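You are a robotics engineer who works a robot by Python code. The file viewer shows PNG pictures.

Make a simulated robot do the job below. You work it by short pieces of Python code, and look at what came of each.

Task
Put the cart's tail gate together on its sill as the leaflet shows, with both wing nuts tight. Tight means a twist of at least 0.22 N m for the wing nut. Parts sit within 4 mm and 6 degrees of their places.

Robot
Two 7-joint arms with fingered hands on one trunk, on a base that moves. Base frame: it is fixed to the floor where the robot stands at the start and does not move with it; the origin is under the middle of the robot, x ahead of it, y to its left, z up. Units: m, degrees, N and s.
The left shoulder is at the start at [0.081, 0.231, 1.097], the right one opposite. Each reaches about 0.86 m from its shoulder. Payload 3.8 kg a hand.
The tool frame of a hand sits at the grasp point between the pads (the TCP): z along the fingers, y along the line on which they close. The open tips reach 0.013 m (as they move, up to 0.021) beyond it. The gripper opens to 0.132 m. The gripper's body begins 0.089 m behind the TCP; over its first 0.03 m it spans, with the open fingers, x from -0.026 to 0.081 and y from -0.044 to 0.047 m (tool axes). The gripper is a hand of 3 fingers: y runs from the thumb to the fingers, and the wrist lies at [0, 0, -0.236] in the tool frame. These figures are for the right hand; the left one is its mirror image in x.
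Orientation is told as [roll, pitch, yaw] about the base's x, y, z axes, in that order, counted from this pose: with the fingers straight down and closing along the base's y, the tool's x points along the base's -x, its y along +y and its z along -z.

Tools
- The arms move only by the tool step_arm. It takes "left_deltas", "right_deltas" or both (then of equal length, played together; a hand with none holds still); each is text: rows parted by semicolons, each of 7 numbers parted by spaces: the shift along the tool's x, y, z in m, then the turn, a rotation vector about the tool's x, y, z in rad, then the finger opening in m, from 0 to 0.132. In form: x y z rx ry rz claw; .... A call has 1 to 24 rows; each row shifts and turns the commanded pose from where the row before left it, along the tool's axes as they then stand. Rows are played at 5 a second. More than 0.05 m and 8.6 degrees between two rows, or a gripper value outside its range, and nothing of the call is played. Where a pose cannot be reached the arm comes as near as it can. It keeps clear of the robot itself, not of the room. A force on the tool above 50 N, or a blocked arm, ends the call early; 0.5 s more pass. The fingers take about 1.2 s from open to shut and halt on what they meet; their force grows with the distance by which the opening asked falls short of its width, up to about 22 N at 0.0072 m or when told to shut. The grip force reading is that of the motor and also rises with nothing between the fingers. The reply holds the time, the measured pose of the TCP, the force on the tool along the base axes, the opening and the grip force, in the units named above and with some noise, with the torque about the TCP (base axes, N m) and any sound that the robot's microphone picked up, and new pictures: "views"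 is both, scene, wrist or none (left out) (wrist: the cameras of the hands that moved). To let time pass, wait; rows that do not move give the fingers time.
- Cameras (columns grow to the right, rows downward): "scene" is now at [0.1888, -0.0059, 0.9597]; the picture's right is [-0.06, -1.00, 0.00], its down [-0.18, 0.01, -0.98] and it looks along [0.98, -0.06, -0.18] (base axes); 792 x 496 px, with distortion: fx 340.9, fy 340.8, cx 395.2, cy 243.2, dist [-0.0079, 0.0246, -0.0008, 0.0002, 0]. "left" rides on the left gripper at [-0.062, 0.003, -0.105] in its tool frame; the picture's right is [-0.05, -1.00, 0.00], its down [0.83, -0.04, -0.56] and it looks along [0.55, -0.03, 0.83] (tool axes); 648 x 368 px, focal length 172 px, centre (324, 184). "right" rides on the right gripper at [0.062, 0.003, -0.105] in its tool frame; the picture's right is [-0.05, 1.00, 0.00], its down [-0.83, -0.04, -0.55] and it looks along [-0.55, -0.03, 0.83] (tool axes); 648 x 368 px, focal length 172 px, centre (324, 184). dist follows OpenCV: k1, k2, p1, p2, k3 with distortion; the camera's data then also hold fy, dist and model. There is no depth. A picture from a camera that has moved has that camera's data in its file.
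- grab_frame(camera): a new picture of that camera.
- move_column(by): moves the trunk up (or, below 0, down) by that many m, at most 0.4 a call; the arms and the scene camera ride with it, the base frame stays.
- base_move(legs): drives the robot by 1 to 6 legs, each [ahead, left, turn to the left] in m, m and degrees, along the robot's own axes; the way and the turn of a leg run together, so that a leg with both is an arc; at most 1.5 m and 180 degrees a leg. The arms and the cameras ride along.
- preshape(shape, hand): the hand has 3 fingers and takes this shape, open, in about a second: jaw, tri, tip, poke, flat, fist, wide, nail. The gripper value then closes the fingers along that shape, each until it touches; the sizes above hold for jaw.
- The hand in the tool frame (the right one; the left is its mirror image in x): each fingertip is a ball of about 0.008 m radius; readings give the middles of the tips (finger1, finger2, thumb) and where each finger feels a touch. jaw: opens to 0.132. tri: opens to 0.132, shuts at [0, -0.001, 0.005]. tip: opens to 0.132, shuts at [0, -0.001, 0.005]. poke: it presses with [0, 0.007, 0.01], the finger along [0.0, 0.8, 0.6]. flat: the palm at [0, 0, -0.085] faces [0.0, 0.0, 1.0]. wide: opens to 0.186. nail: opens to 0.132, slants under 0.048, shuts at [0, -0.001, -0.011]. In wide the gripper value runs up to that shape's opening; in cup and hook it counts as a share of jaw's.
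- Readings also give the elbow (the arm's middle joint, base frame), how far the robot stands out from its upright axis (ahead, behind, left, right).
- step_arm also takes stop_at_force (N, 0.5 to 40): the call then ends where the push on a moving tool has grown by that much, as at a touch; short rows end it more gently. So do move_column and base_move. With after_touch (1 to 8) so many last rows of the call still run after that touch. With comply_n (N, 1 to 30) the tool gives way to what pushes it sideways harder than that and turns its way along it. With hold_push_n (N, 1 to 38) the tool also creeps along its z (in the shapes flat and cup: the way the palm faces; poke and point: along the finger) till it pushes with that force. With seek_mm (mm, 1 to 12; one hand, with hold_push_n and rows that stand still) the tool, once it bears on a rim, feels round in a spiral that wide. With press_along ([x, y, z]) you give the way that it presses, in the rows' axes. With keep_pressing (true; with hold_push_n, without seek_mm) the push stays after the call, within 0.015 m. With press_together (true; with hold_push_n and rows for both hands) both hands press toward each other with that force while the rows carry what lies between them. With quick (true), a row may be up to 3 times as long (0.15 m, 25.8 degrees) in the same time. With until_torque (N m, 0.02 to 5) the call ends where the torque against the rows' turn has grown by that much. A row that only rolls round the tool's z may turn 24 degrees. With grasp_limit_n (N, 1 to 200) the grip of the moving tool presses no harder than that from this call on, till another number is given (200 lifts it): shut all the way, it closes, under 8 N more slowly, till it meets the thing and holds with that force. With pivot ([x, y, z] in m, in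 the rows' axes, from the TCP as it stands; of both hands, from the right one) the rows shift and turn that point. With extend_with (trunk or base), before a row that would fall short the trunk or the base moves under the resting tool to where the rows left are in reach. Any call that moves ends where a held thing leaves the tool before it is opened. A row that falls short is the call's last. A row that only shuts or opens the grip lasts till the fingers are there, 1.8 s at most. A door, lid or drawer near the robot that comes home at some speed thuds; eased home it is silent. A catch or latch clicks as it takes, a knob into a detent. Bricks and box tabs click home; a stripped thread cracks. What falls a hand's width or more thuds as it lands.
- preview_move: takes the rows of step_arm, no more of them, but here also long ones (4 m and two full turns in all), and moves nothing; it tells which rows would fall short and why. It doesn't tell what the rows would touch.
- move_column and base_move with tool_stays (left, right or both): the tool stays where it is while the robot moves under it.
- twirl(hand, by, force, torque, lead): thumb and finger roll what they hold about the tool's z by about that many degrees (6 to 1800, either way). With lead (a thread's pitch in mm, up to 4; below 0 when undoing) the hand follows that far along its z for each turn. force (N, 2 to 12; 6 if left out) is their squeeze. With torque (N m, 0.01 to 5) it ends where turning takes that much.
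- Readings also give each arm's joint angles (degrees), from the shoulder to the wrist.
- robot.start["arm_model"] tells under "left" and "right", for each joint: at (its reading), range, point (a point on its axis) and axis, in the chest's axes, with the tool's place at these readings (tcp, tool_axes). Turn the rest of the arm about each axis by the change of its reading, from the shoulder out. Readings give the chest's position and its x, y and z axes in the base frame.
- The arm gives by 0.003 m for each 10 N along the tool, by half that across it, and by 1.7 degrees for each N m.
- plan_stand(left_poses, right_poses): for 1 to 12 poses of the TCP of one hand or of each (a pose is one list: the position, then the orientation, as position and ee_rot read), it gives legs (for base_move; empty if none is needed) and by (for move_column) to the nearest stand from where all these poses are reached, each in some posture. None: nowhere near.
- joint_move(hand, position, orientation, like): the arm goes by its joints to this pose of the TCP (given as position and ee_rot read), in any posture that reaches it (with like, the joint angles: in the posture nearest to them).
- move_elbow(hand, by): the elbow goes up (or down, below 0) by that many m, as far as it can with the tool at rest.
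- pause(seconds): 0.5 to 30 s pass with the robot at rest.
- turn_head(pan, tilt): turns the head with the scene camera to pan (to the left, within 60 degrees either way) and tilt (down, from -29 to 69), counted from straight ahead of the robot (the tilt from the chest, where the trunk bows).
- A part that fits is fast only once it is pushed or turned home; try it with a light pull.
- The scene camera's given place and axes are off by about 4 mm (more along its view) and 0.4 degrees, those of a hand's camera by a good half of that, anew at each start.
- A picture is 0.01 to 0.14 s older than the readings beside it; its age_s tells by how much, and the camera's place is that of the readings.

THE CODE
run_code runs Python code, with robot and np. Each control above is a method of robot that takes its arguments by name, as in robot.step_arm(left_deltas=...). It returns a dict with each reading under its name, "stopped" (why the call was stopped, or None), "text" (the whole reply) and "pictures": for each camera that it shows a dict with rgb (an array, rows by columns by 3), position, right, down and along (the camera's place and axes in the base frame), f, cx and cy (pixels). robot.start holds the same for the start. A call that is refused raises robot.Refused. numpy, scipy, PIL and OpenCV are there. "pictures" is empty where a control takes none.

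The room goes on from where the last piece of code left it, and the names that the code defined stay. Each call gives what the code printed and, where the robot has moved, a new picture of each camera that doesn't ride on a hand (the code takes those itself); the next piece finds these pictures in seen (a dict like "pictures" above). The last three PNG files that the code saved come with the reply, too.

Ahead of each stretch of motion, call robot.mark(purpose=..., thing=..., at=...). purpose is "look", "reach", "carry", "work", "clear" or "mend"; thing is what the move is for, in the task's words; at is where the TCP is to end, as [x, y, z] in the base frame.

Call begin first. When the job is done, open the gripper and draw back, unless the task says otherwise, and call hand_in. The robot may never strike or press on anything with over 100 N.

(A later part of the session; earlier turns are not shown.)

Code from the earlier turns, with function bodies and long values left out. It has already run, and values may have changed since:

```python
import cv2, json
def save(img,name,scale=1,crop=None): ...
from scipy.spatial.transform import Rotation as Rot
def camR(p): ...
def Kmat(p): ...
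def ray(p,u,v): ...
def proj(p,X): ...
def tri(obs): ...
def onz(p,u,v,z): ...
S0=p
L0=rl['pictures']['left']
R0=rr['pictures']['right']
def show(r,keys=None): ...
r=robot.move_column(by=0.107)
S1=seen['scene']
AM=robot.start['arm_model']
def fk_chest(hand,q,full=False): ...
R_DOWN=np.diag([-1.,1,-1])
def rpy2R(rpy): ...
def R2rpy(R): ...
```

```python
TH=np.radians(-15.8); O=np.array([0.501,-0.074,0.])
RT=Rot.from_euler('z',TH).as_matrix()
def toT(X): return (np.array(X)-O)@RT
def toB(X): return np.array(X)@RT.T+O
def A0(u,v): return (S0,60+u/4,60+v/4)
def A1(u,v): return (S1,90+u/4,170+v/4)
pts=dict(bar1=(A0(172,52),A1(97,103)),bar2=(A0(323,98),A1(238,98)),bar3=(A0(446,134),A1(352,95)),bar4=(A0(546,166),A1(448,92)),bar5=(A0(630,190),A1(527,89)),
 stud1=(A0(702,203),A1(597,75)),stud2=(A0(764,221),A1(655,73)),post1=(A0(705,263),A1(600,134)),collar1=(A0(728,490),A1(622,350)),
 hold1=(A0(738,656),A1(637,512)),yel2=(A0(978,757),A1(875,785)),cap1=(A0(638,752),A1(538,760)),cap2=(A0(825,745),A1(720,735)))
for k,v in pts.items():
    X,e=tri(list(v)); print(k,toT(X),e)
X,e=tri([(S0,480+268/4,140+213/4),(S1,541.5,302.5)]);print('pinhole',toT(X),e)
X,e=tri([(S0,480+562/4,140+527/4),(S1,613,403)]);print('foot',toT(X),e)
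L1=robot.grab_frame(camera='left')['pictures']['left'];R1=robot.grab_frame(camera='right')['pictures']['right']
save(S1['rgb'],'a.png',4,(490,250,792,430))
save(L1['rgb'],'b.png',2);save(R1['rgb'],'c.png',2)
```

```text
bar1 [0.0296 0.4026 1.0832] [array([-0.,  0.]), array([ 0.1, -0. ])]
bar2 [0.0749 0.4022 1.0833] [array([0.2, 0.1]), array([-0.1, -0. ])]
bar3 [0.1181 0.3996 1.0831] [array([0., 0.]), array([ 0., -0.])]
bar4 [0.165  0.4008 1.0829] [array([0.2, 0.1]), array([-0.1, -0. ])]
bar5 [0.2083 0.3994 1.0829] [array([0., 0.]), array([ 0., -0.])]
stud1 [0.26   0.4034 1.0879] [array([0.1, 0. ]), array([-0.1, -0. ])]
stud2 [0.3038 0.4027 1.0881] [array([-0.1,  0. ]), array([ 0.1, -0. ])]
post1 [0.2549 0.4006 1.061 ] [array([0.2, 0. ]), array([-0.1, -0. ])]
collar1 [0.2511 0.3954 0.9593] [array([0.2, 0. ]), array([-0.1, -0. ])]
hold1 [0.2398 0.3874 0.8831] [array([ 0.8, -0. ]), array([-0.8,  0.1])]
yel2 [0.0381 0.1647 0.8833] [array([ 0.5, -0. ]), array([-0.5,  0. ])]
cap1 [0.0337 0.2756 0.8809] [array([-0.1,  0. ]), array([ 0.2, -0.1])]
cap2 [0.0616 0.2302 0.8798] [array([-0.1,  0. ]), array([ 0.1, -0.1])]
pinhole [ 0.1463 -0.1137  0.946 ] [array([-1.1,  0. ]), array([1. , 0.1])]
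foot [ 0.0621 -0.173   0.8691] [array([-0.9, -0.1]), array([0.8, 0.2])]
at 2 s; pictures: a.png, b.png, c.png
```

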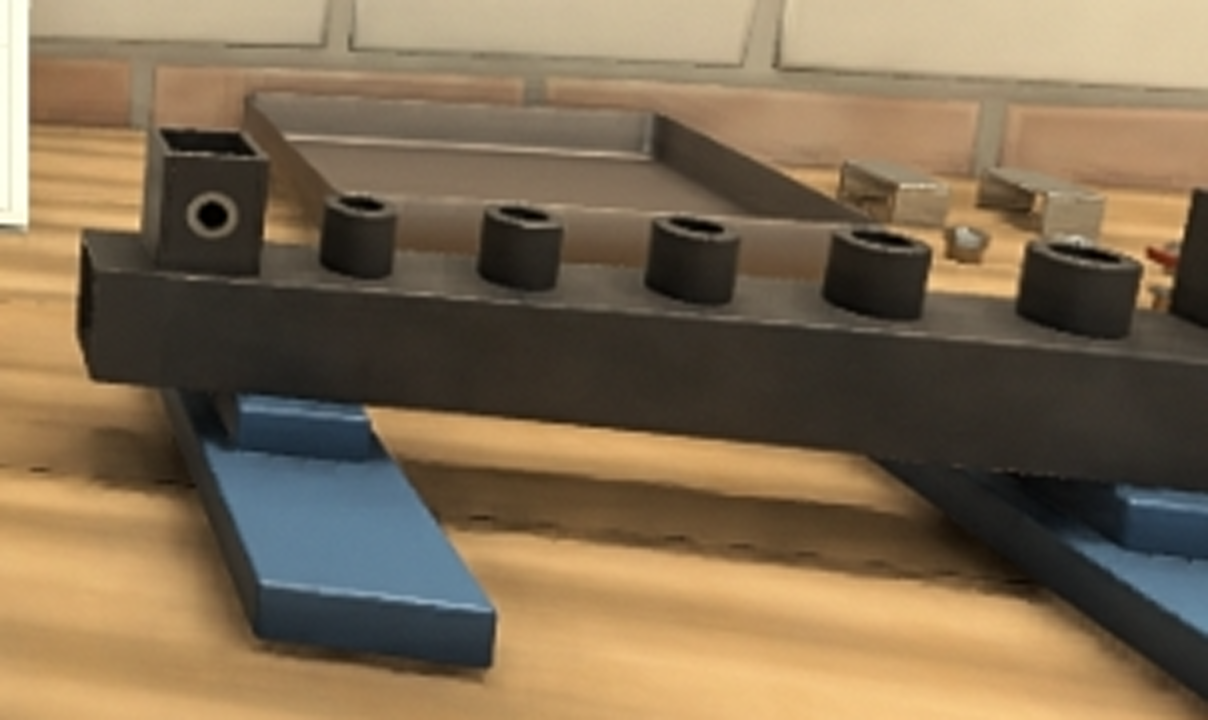

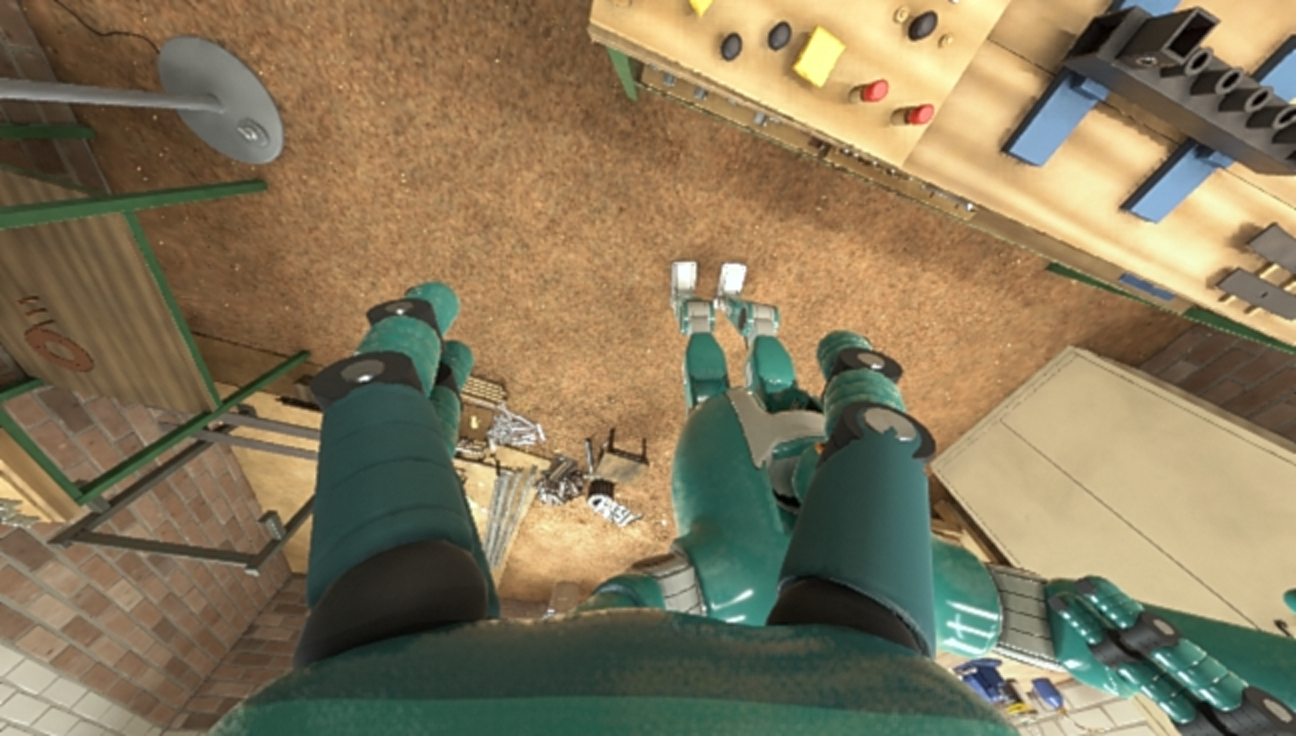

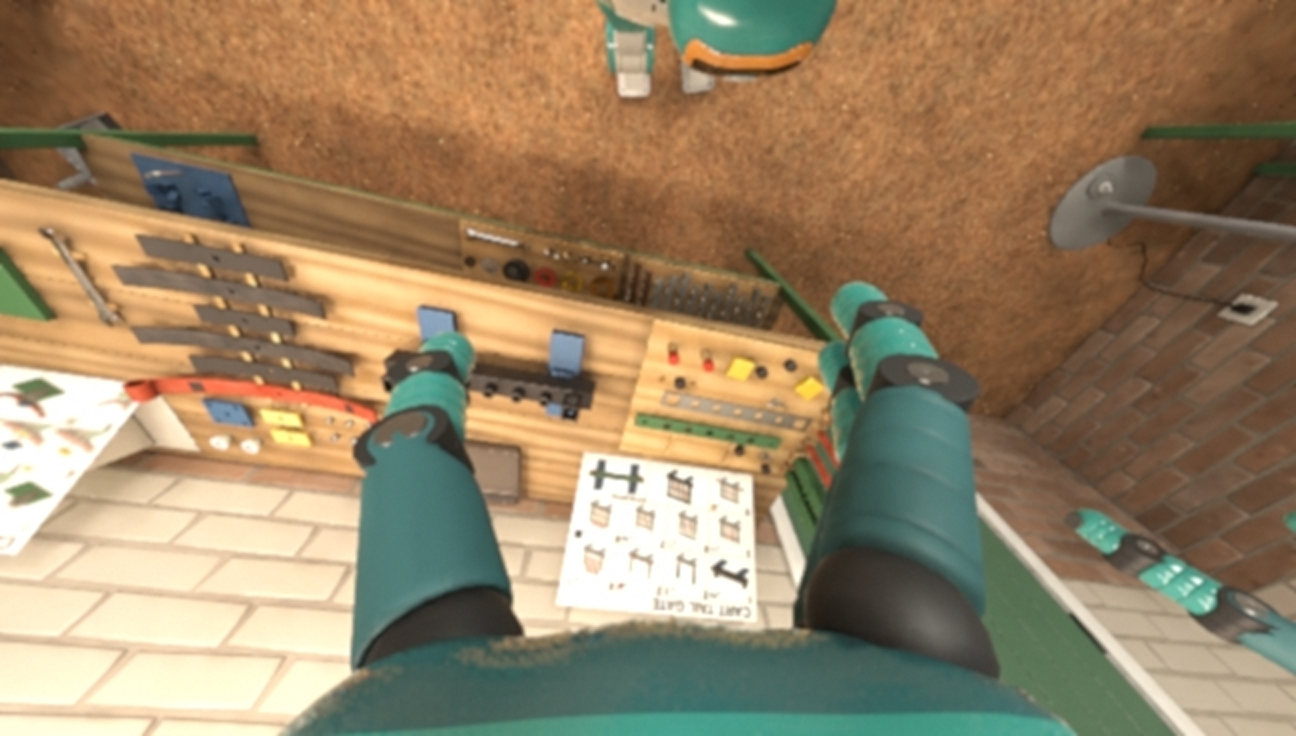

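```python
CH_P=np.array(r['chest position'])-np.array([0.0018,0.0017,0]); CH_R=np.array(r['chest axes']).T
def Rz(d): return Rot.from_euler('z',d,degrees=True).as_matrix()
def Ry(d): return Rot.from_euler('y',d,degrees=True).as_matrix()
def Rx(d): return Rot.from_euler('x',d,degrees=True).as_matrix()
def ik(hand,P,R,q0,iters=80,margin=0):
    lo,hi=np.array(AM[hand]['range']).T; lo=lo+margin;hi=hi-margin
    q=np.clip(np.array(q0,float),lo,hi)
    for it in range(iters):
        p,T,pts,axs=fk_chest(hand,q,True)
        e=np.r_[P-p,0.3*Rot.from_matrix(R@T.T).as_rotvec()]
        if np.linalg.norm(e)<2e-4: break
        J=np.r_[np.cross(axs,p-pts).T,0.3*axs.T]
        act=np.ones(7,bool)
        for k in range(3):
            Ja=J*act
            dq=np.degrees(Ja.T@np.linalg.solve(Ja@Ja.T+1e-4*np.eye(6),e))
            bad=((q<=lo+1e-6)&(dq<0))|((q>=hi-1e-6)&(dq>0))
            if not bad.any(): break
            act&=~bad
        m=np.abs(dq).max()
        if m>15: dq*=15/m
        q=np.clip(q+dq,lo,hi)
    return q,np.linalg.norm(e)
def T2chest(stand,P,R):
    Rs=Rz(stand[2]); Pb=Rs.T@(np.array(P)-[stand[0],stand[1],0]); Rb=Rs.T@R
    return CH_R.T@(Pb-CH_P),CH_R.T@Rb
def chest2T(stand,P):
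    return (np.array(P)@CH_R.T+CH_P)@Rz(stand[2]).T+[stand[0],stand[1],0]
SEED={'left':[[130,66,-88,69,-60,110,-55],[60,50,-60,80,-60,60,0],[30,20,0,90,0,0,0],[60,50,-60,80,120,-60,0],[100,60,-70,70,120,-100,100]],
      'right':[[128,52,-59,93,132,-110,-4],[60,50,-60,80,120,-60,0],[30,20,0,90,0,0,0],[60,50,-60,80,-60,60,0],[130,66,-88,69,-60,110,-55]]}
def reach(hand,stand,P,R,seeds=None,margin=2,all_=False):
    Pc,Rc=T2chest(stand,P,R); out=[]
    for s in (seeds or SEED[hand]):
        q,e=ik(hand,Pc,Rc,s,margin=margin)
        if e<1e-3:
            el=chest2T(stand,fk_chest(hand,q,True)[2][3]); out.append((np.round(q),np.round(el,2)))
            if not all_: break
    return out
def down(yaw): return Rz(yaw)@R_DOWN
for st in [(-0.30,0.35,0),(-0.27,0.35,0),(-0.27,0.40,0),(-0.25,0.4,10)]:
    print(st)
    for h,P in(('left',(0.304,0.403,1.03)),('left',(0.304,0.403,1.12)),('right',(0.26,0.403,1.03)),('right',(0.26,0.403,1.12))):
        print('  ',h,P,reach(h,st,P,down(0)))
for st in [(-0.33,-0.26,0),(-0.30,-0.2,0),(-0.30,-0.1,-20)]:
    print(st)
    for h,P in(('left',(0.155,-0.115,1.10)),('left',(0.155,-0.115,1.2)),('left',(0.155,-0.41,1.16)),('right',(0.155,-0.41,1.10)),('right',(0.155,-0.41,1.2))):
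        print('  ',h,P,reach(h,st,P,down(0)))
```

```text
(-0.3, 0.35, 0)
   left (0.304, 0.403, 1.03) [(array([109.,  20., -94.,  33., -66.,  89., -57.]), array([0.04, 0.54, 1.26]))]
   left (0.304, 0.403, 1.12) []
   right (0.26, 0.403, 1.03) [(array([108.,   9., -78.,  31.,  99., -93., -46.]), array([0.03, 0.22, 1.24]))]
   right (0.26, 0.403, 1.12) []
(-0.27, 0.35, 0)
   left (0.304, 0.403, 1.03) [(array([110.,  29., -94.,  52., -66.,  85., -47.]), array([0.07, 0.59, 1.28]))]
   left (0.304, 0.403, 1.12) [(array([117.,  27., -92.,  42., -63.,  95., -52.]), array([0.06, 0.57, 1.32]))]
   right (0.26, 0.403, 1.03) [(array([107.,  16., -78.,  50., 100., -92., -35.]), array([0.07, 0.17, 1.25]))]
   right (0.26, 0.403, 1.12) [(array([ 116.,   15.,  -75.,   40.,  103., -100.,  -40.]), array([0.05, 0.2 , 1.3 ]))]
(-0.27, 0.4, 0)
   left (0.304, 0.403, 1.03) [(array([111.,  20., -94.,  42., -65.,  87., -48.]), array([0.07, 0.58, 1.27]))]
   left (0.304, 0.403, 1.12) [(array([118.,  16., -92.,  28., -63.,  98., -54.]), array([0.05, 0.55, 1.3 ]))]
   right (0.26, 0.403, 1.03) [(array([104.,  26., -77.,  61.,  99., -92., -33.]), array([0.07, 0.17, 1.25]))]
   right (0.26, 0.403, 1.12) [(array([ 112.,   25.,  -74.,   53.,  103., -100.,  -37.]), array([0.06, 0.19, 1.3 ]))]
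(-0.25, 0.4, 10)
   left (0.304, 0.403, 1.03) [(array([113.,   2., -92.,  22., -65.,  91., -58.]), array([0.04, 0.54, 1.25]))]
   left (0.304, 0.403, 1.12) []
   right (0.26, 0.403, 1.03) [(array([100.,  43., -76.,  82., 100., -91., -20.]), array([0.13, 0.13, 1.26]))]
   right (0.26, 0.403, 1.12) [(array([ 108.,   43.,  -73.,   76.,  105., -100.,  -23.]), array([0.12, 0.14, 1.3 ]))]
(-0.33, -0.26, 0)
   left (0.155, -0.115, 1.1) [(array([117.,  56., -93.,  88., -64.,  86., -37.]), array([-0.05,  0.11,  1.34]))]
   left (0.155, -0.115, 1.2) [(array([124.,  54., -90.,  76., -60.,  98., -42.]), array([-0.06,  0.09,  1.38]))]
   left (0.155, -0.41, 1.16) []
   right (0.155, -0.41, 1.1) [(array([102.,  54., -70.,  87., 103., -99., -33.]), array([-0.03, -0.64,  1.28]))]
   right (0.155, -0.41, 1.2) [(array([ 111.,   52.,  -67.,   76.,  107., -110.,  -37.]), array([-0.03, -0.62,  1.33]))]
(-0.3, -0.2, 0)
   left (0.155, -0.115, 1.1) [(array([119.,  50., -92.,  91., -63.,  84., -28.]), array([-0.01,  0.14,  1.35]))]
   left (0.155, -0.115, 1.2) [(array([127.,  49., -89.,  81., -57.,  96., -33.]), array([-0.02,  0.12,  1.39]))]
   left (0.155, -0.41, 1.16) []
   right (0.155, -0.41, 1.1) [(array([  98.,   65.,  -67.,   97.,  105., -100.,  -34.]), array([-0.03, -0.64,  1.28]))]
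   right (0.155, -0.41, 1.2) [(array([ 108.,   63.,  -64.,   87.,  109., -111.,  -37.]), array([-0.03, -0.61,  1.32]))]
(-0.3, -0.1, -20)
   left (0.155, -0.115, 1.1) [(array([120.,  61., -95., 101., -63.,  83., -10.]), array([0.08, 0.17, 1.36]))]
   left (0.155, -0.115, 1.2) [(array([128.,  60., -92.,  90., -56.,  95., -14.]), array([0.06, 0.17, 1.39]))]
   left (0.155, -0.41, 1.16) []
   right (0.155, -0.41, 1.1) [(array([ 102.,   45.,  -69.,   72.,   99., -101.,  -61.]), array([-0.11, -0.53,  1.27]))]
   right (0.155, -0.41, 1.2) [(array([ 112.,   42.,  -67.,   58.,  101., -111.,  -66.]), array([-0.11, -0.5 ,  1.32]))]
at 2 s; pictures: none, as the robot has not moved
```

```python
ST={}
def upd(r):
    for k,v in r.items():
        if k not in('pictures','text'): ST[k]=v
    return r
upd(r)
def standT():
    x,y,h=ST['robot x, y, heading']; p=toT([x,y,0]); return np.array([p[0],p[1],h-np.degrees(TH)])
def leg_to(X,Y,H,s=None):
    s=standT() if s is None else s; d=(Rz(s[2]).T@np.array([X-s[0],Y-s[1],0]))[:2]; a=np.radians(H-s[2])
    if abs(a)>1e-4:
        V=np.array([[np.sin(a),-(1-np.cos(a))],[1-np.cos(a),np.sin(a)]])/a; d=np.linalg.solve(V,d)
    return [float(d[0]),float(d[1]),float(H-s[2])]
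def poseT(h):
    return toT(ST[h+'_position']),RT.T@rpy2R(ST[h+'_ee_rot'])
def mark(purpose,thing,atT): robot.mark(purpose=purpose,thing=thing,at=[float(x) for x in np.round(toB(atT),4)])
def brief(h=None):
    print('t',ST['time_s'],'stopped',ST['stopped'],'stand',standT())
    for k in ([h] if h else ['left','right']):
        P,R=poseT(k); print(k,P,'rpy',np.round(R2rpy(R),1),'z',R[:,2],'F',np.array(ST[k+'_ft_force'])@RT,'M',np.array(ST[k+'_ft_torque'])@RT,'w',ST[k+'_gripper_width'],'g',ST[k+'_grip_force'],'q',np.round(ST[k+'_joint angles']))
brief()
print(leg_to(-0.28,0.37,0))
mark('reach','posts',[0.17,0.64,1.3])
r=upd(robot.base_move(legs=[leg_to(-0.28,0.37,0)]))
brief(); print(r['text'][-400:])
r=upd(robot.turn_head(pan=-12,tilt=20))
SA=r['pictures']['scene']
```

```text
t 1.9 stopped None stand [-0.501  -0.0631 15.9   ]
left [-0.1411  0.3242  1.2989] rpy [ 0.   0.2 15.8] z [-0.0034 -0.001  -1.    ] F [ 0.3849  0.1089 -0.7   ] M [-0.0069 -0.0123  0.01  ] w 0.1318 g 0.0 q [130.  67. -88.  69. -61. 115. -56.]
right [-0.1952 -0.0604  1.3167] rpy [ 0.1  0.6 15.8] z [-0.0106 -0.0012 -0.9999] F [-0.6046 -0.0671  0.9   ] M [0.   0.   0.03] w 0.1318 g 0.1 q [ 129.   53.  -59.   94.  132. -115.   -4.]
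[0.2796228301213106, 0.39964176444289895, -15.9]
t 10.1 stopped stopped in leg 1: the robot was blocked (the scanner: something stands in the base's way); the commanded pose is now the measured one stand [-0.2821  0.3479  0.3   ]
left [0.1719 0.6313 1.3031] rpy [-0.2 -0.2  0.3] z [ 0.0035 -0.0035 -1.    ] F [-0.4267 -0.3286  0.6   ] M [-0.0082  0.0289 -0.01  ] w 0.1318 g 0.1 q [131.  67. -88.  69. -61. 115. -56.]
right [0.0131 0.275  1.32  ] rpy [0.2 0.  0.2] z [-0.      0.0035 -1.    ] F [ 0.1779 -0.2614  0.    ] M [0.   0.   0.02] w 0.1318 g 0.0 q [ 129.   53.  -59.   94.  133. -115.   -4.]
.001]
robot x, y, heading: [0.3243, 0.3376, -15.5]
stands out: [0.54, 0.28, 0.477, 0.408]
chest position: [0.3096, 0.3455, 1.1836]
chest axes: [[0.9563, -0.2648, -0.1239], [0.2669, 0.9637, 0.0], [0.1194, -0.0331, 0.9923]]
head pan, tilt: [-3.6, 10.1]
stops so far: 1
stopped in leg 1: the robot was blocked (the scanner: something stands in the base's way); the commanded pose is now the measured one
at 11 s; pictures: scene
```

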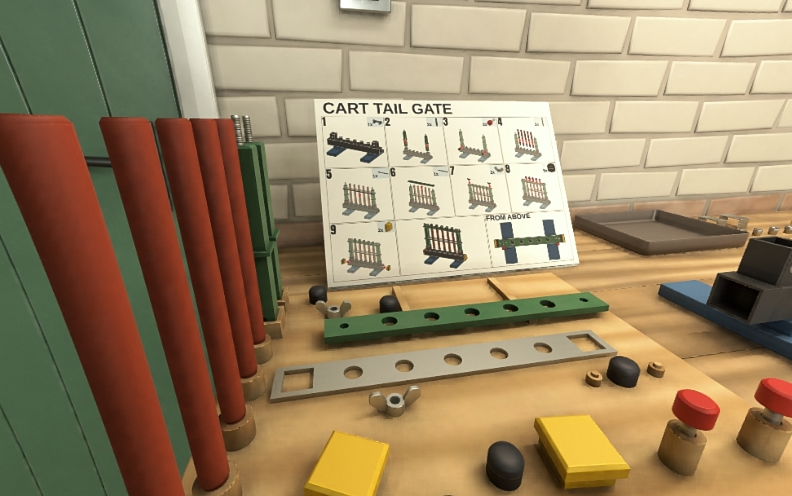

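```python
def grab(cam,n=4):
    ps=[robot.grab_frame(camera=cam)['pictures'][cam] for i in range(n)]
    p=dict(ps[-1]); p['rgb']=np.clip(np.mean([q['rgb'].astype(float) for q in ps],0)+0.5,0,255).astype(np.uint8)
    for k in('position','right','down','along'): p[k]=np.mean([q[k] for q in ps],0)
    return p
SA=grab('scene',8); print({k:v for k,v in SA.items() if k!='rgb'})
save(SA['rgb'],'a.png',5,(310,95,585,295))
save(SA['rgb'],'b.png',10,(318,112,450,215))
save(SA['rgb'],'c.png',10,(430,112,575,275))
```

```text
{'position': array([0.5145, 0.2688, 1.0834]), 'right': array([-0.4628, -0.8865,  0.    ]), 'down': array([-0.3017,  0.1575, -0.9403]), 'along': array([ 0.8336, -0.4351, -0.3404]), 'f': 340.9, 'cx': 395.2, 'cy': 243.2, 'fy': 340.8, 'dist': array([-0.0079,  0.0246, -0.0008,  0.0002,  0.    ]), 'model': 'radial', 'age_s': 0.075}
at 11 s; pictures: a.png, b.png, c.png
```

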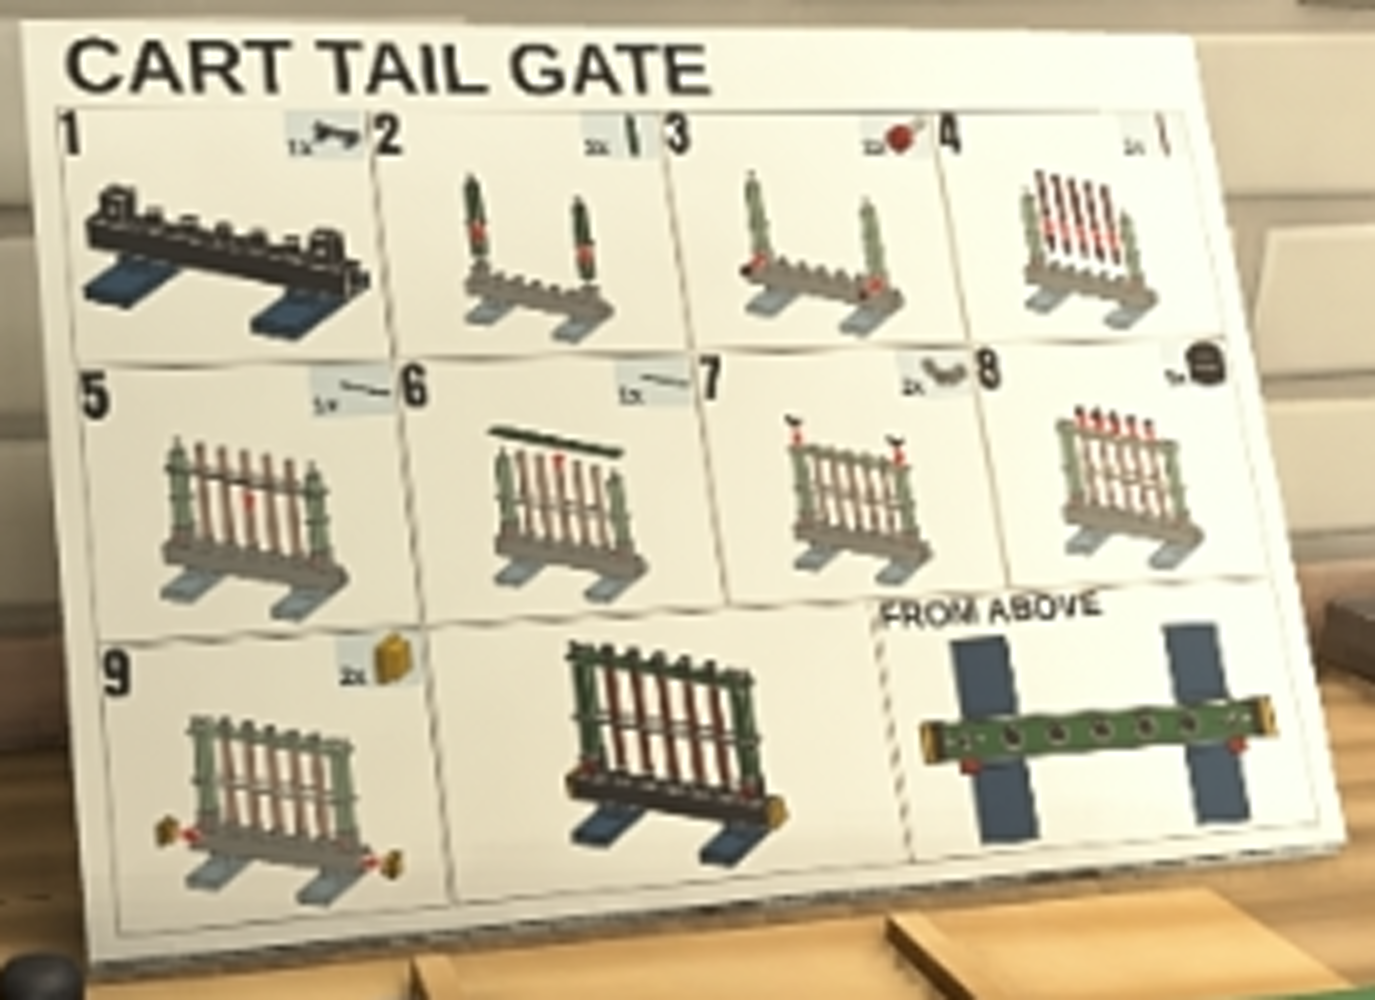

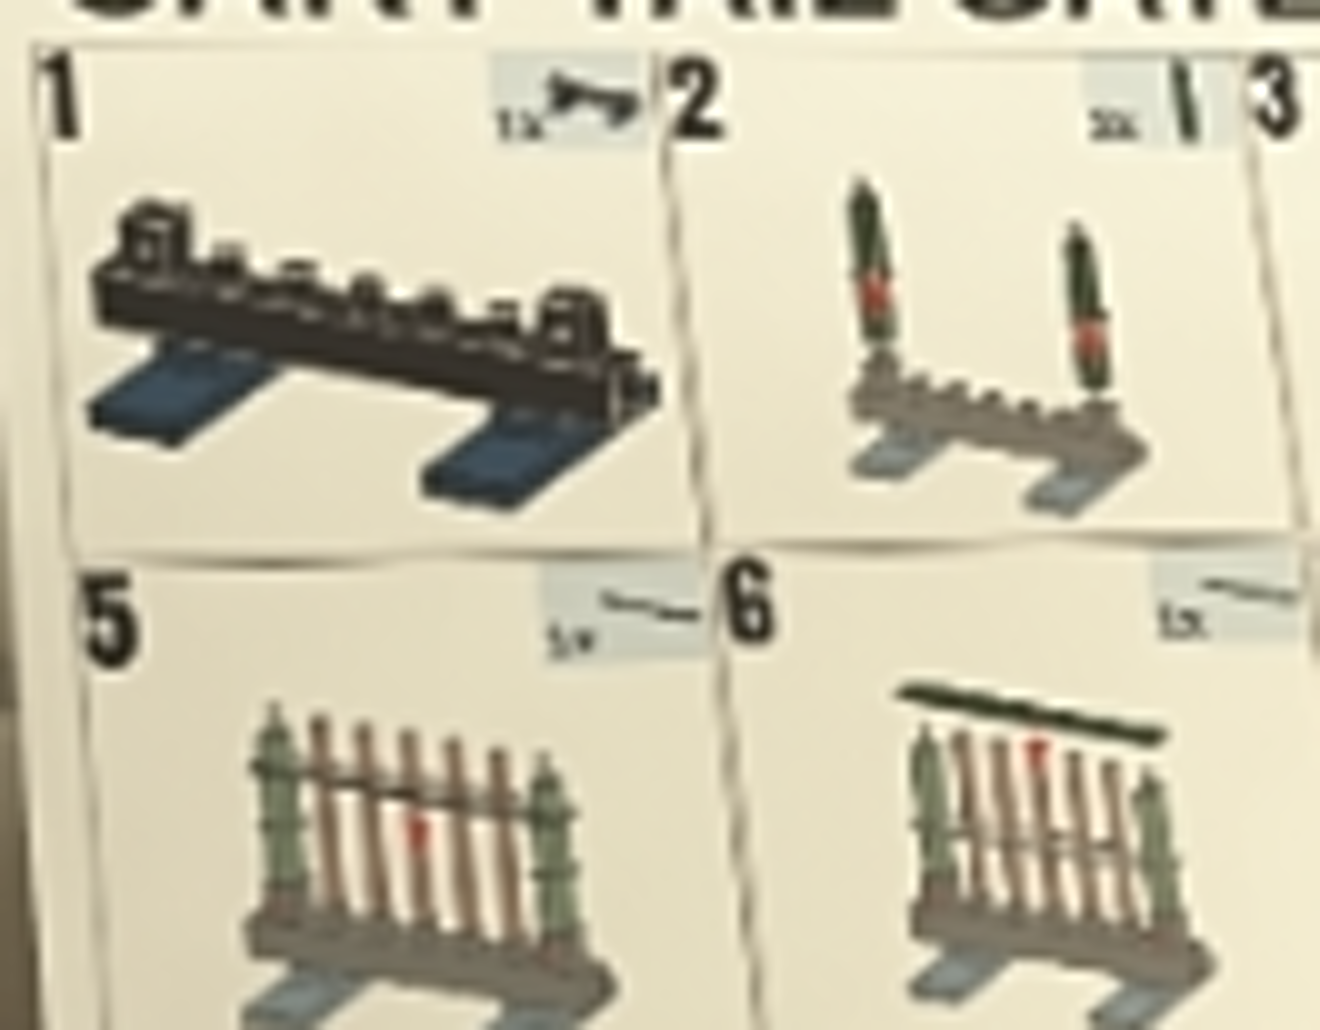

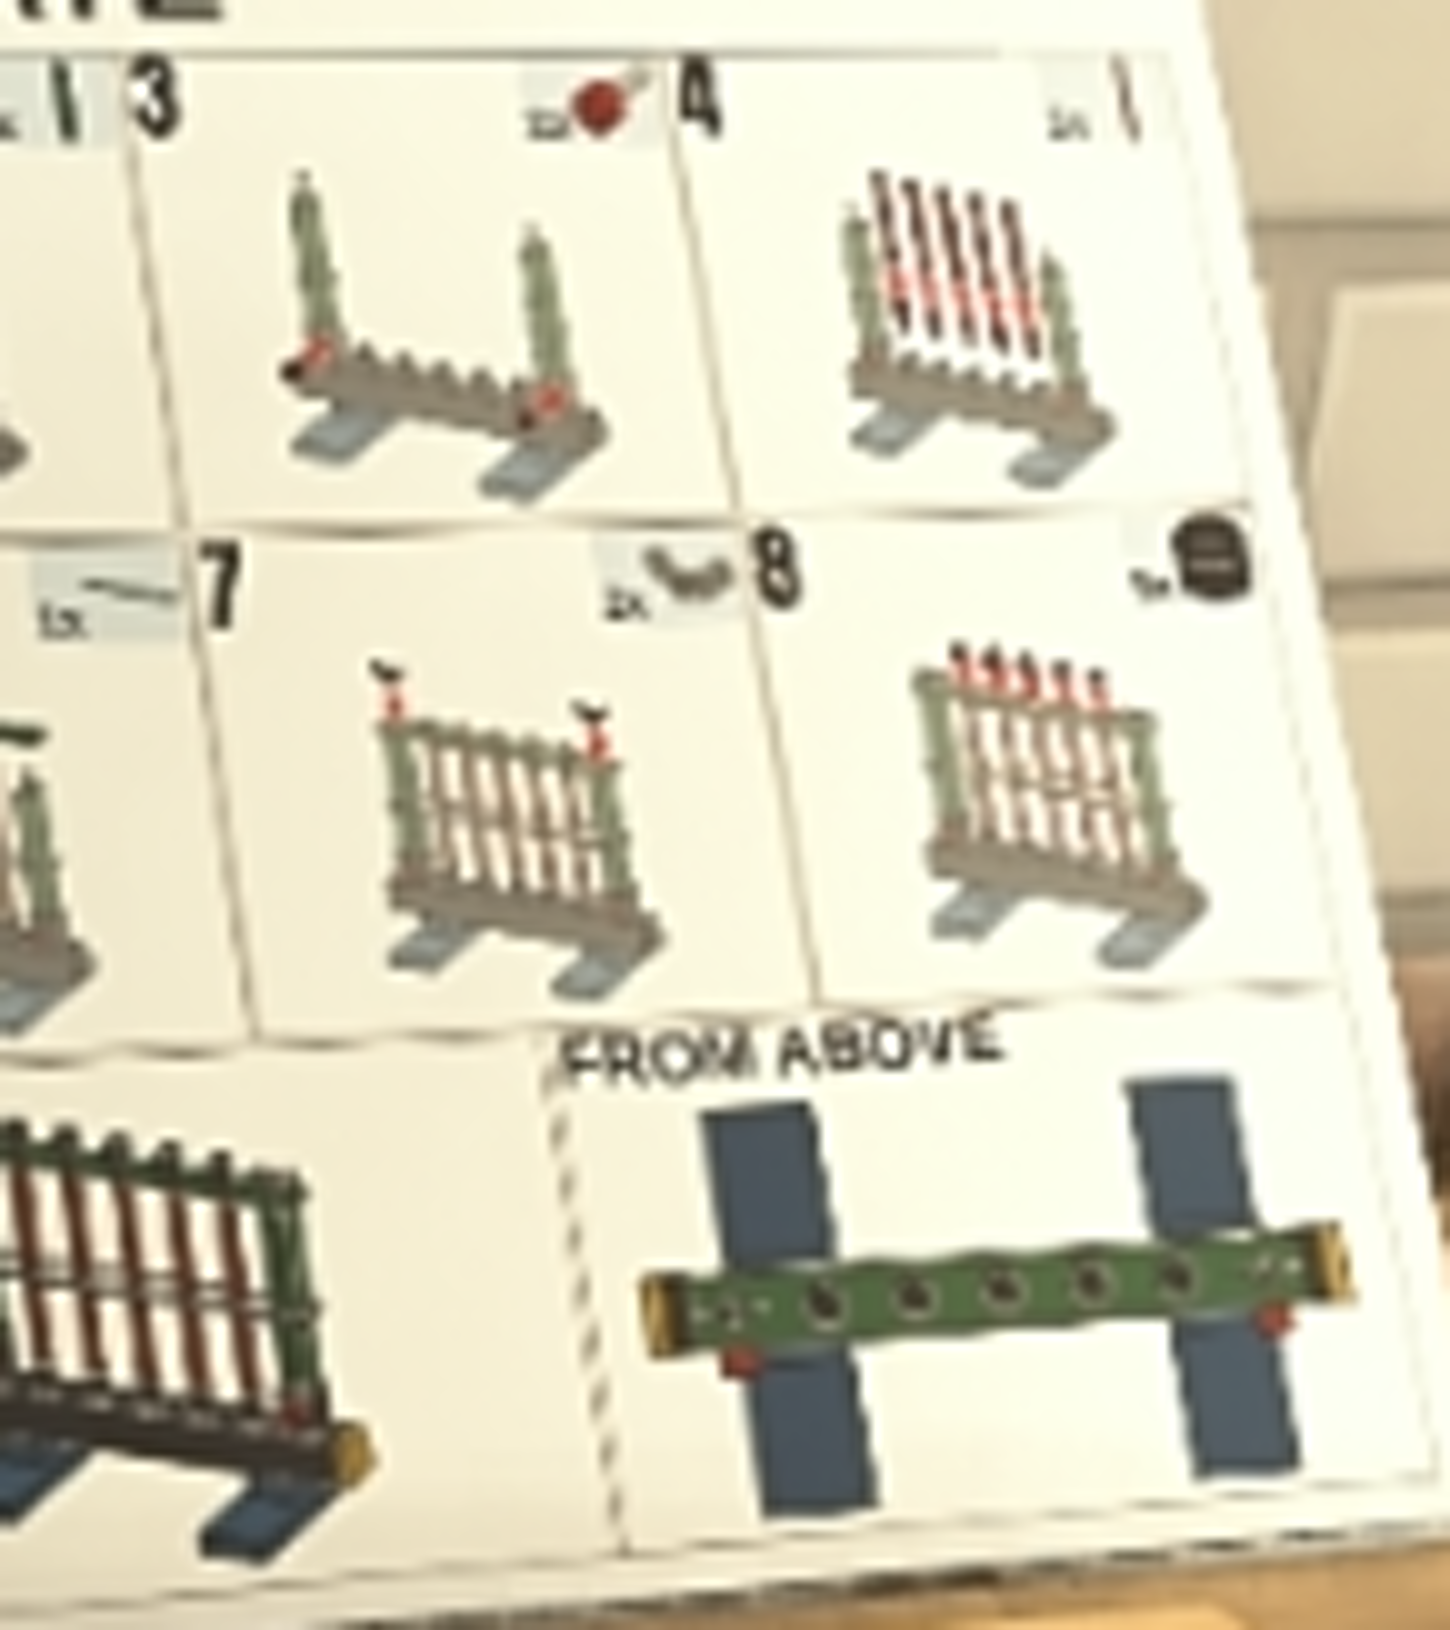

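```python
LA=grab('left');RA=grab('right')
save(SA['rgb'],'a.png',5,(200,100,380,360))
save(SA['rgb'],'b.png',4,(260,270,640,496))
save(np.vstack([LA['rgb'],RA['rgb']]),'c.png',2)
```

```text
at 11 s; pictures: a.png, b.png, c.png
```

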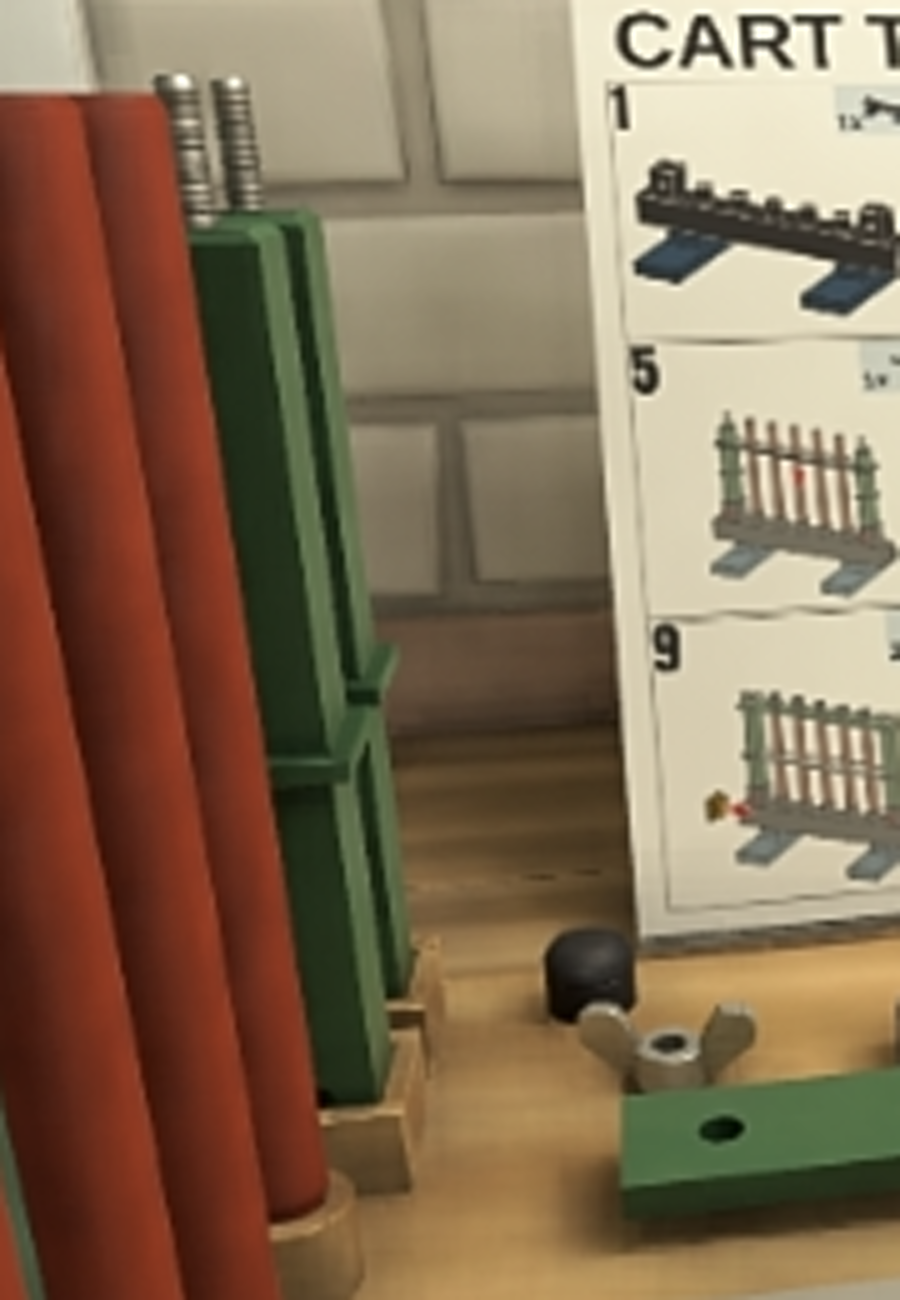

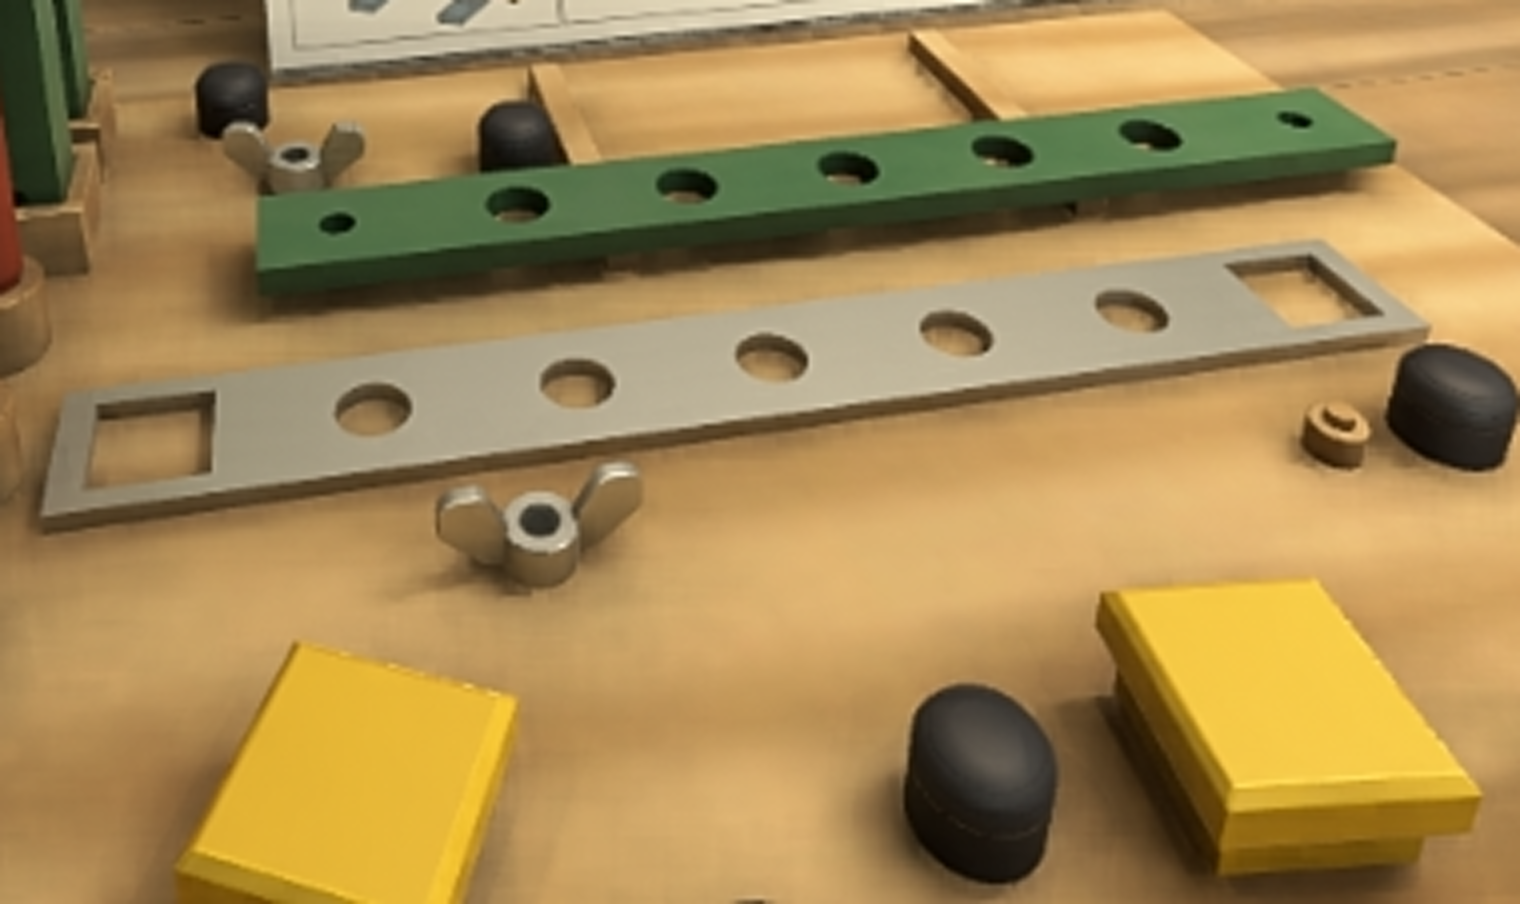

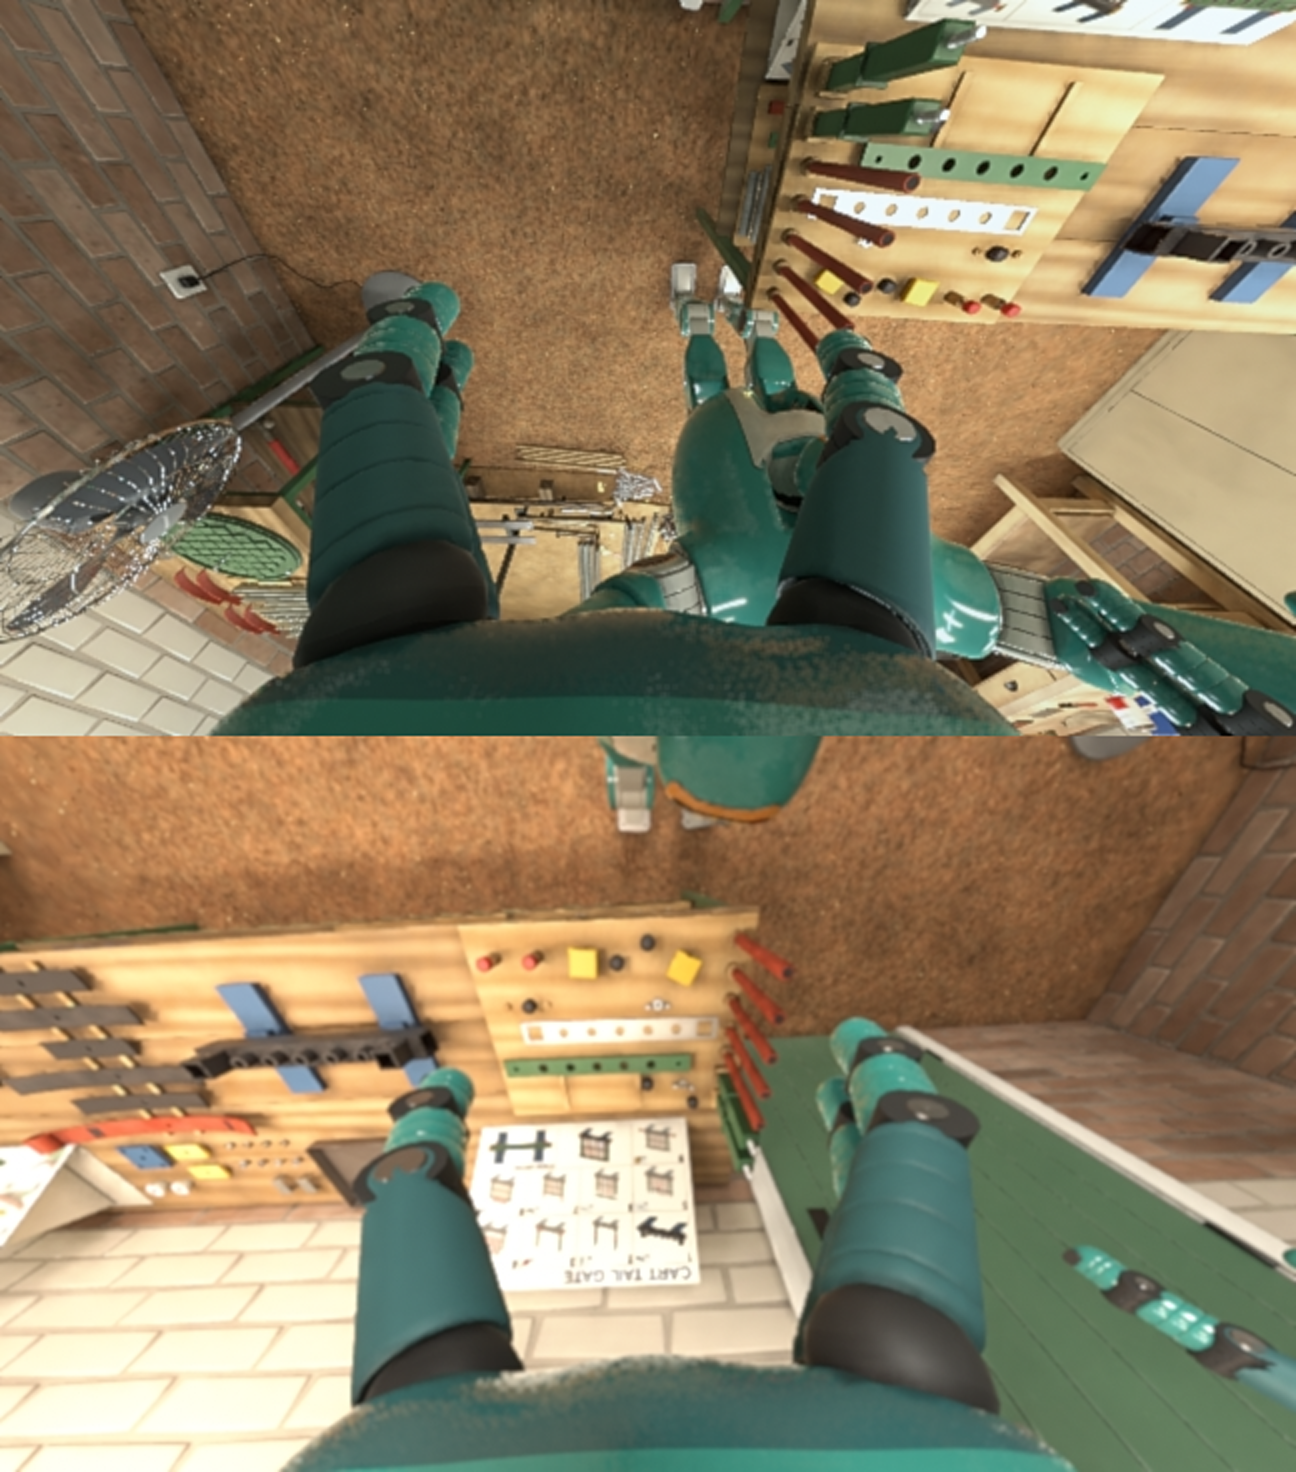

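```python
CAL={k:np.zeros(6) for k in('scene','left','right')}
def tag(p,name): p['name']=name; return p
for q_ in (S0,S1,SA): tag(q_,'scene')
for q_ in (L0,L1,LA): tag(q_,'left')
for q_ in (R0,R1,RA): tag(q_,'right')
_grab=grab
def grab(cam,n=4): return tag(_grab(cam,n),cam)
def C(p,cal=None):
    "calibrated camera in table frame"
    c=(cal or CAL)[p['name']]; R=camR(p)@RT
    U,_,Vt=np.linalg.svd(R);R=U@Vt
    pos=toT(p['position'])+R.T@c[:3]; R=Rot.from_rotvec(c[3:]).as_matrix()@R
    if 'fix' in p:
        f=p['fix']; Rf=Rz(f[2]); ctr=np.array([0.15,0,0]); pos=Rf@(pos-ctr)+ctr+[f[0],f[1],0]; R=R@Rf.T
    q=dict(p);q.update(position=pos,right=R[0],down=R[1],along=R[2]);return q
def rect(p,z,X0,X1,Y0,Y1,res=0.0005):
    c=C(p);xs=np.arange(X1,X0,-res);ys=np.arange(Y1,Y0,-res)
    YY,XX=np.meshgrid(ys,xs);uv=proj(c,np.stack([XX.ravel(),YY.ravel(),np.full(XX.size,z)],1)).astype(np.float32)
    return cv2.remap(p['rgb'],uv[:,0].reshape(XX.shape),uv[:,1].reshape(XX.shape),cv2.INTER_CUBIC)
ims=[rect(p_,0.865,0.10,0.27,0.0,0.40) for p_ in (S1,SA,LA,RA,R0,R1)]
save(np.vstack([np.hstack(ims[:2]),np.hstack(ims[2:4]),np.hstack(ims[4:])]),'a.png')
```

```text
at 11 s; pictures: a.png
```

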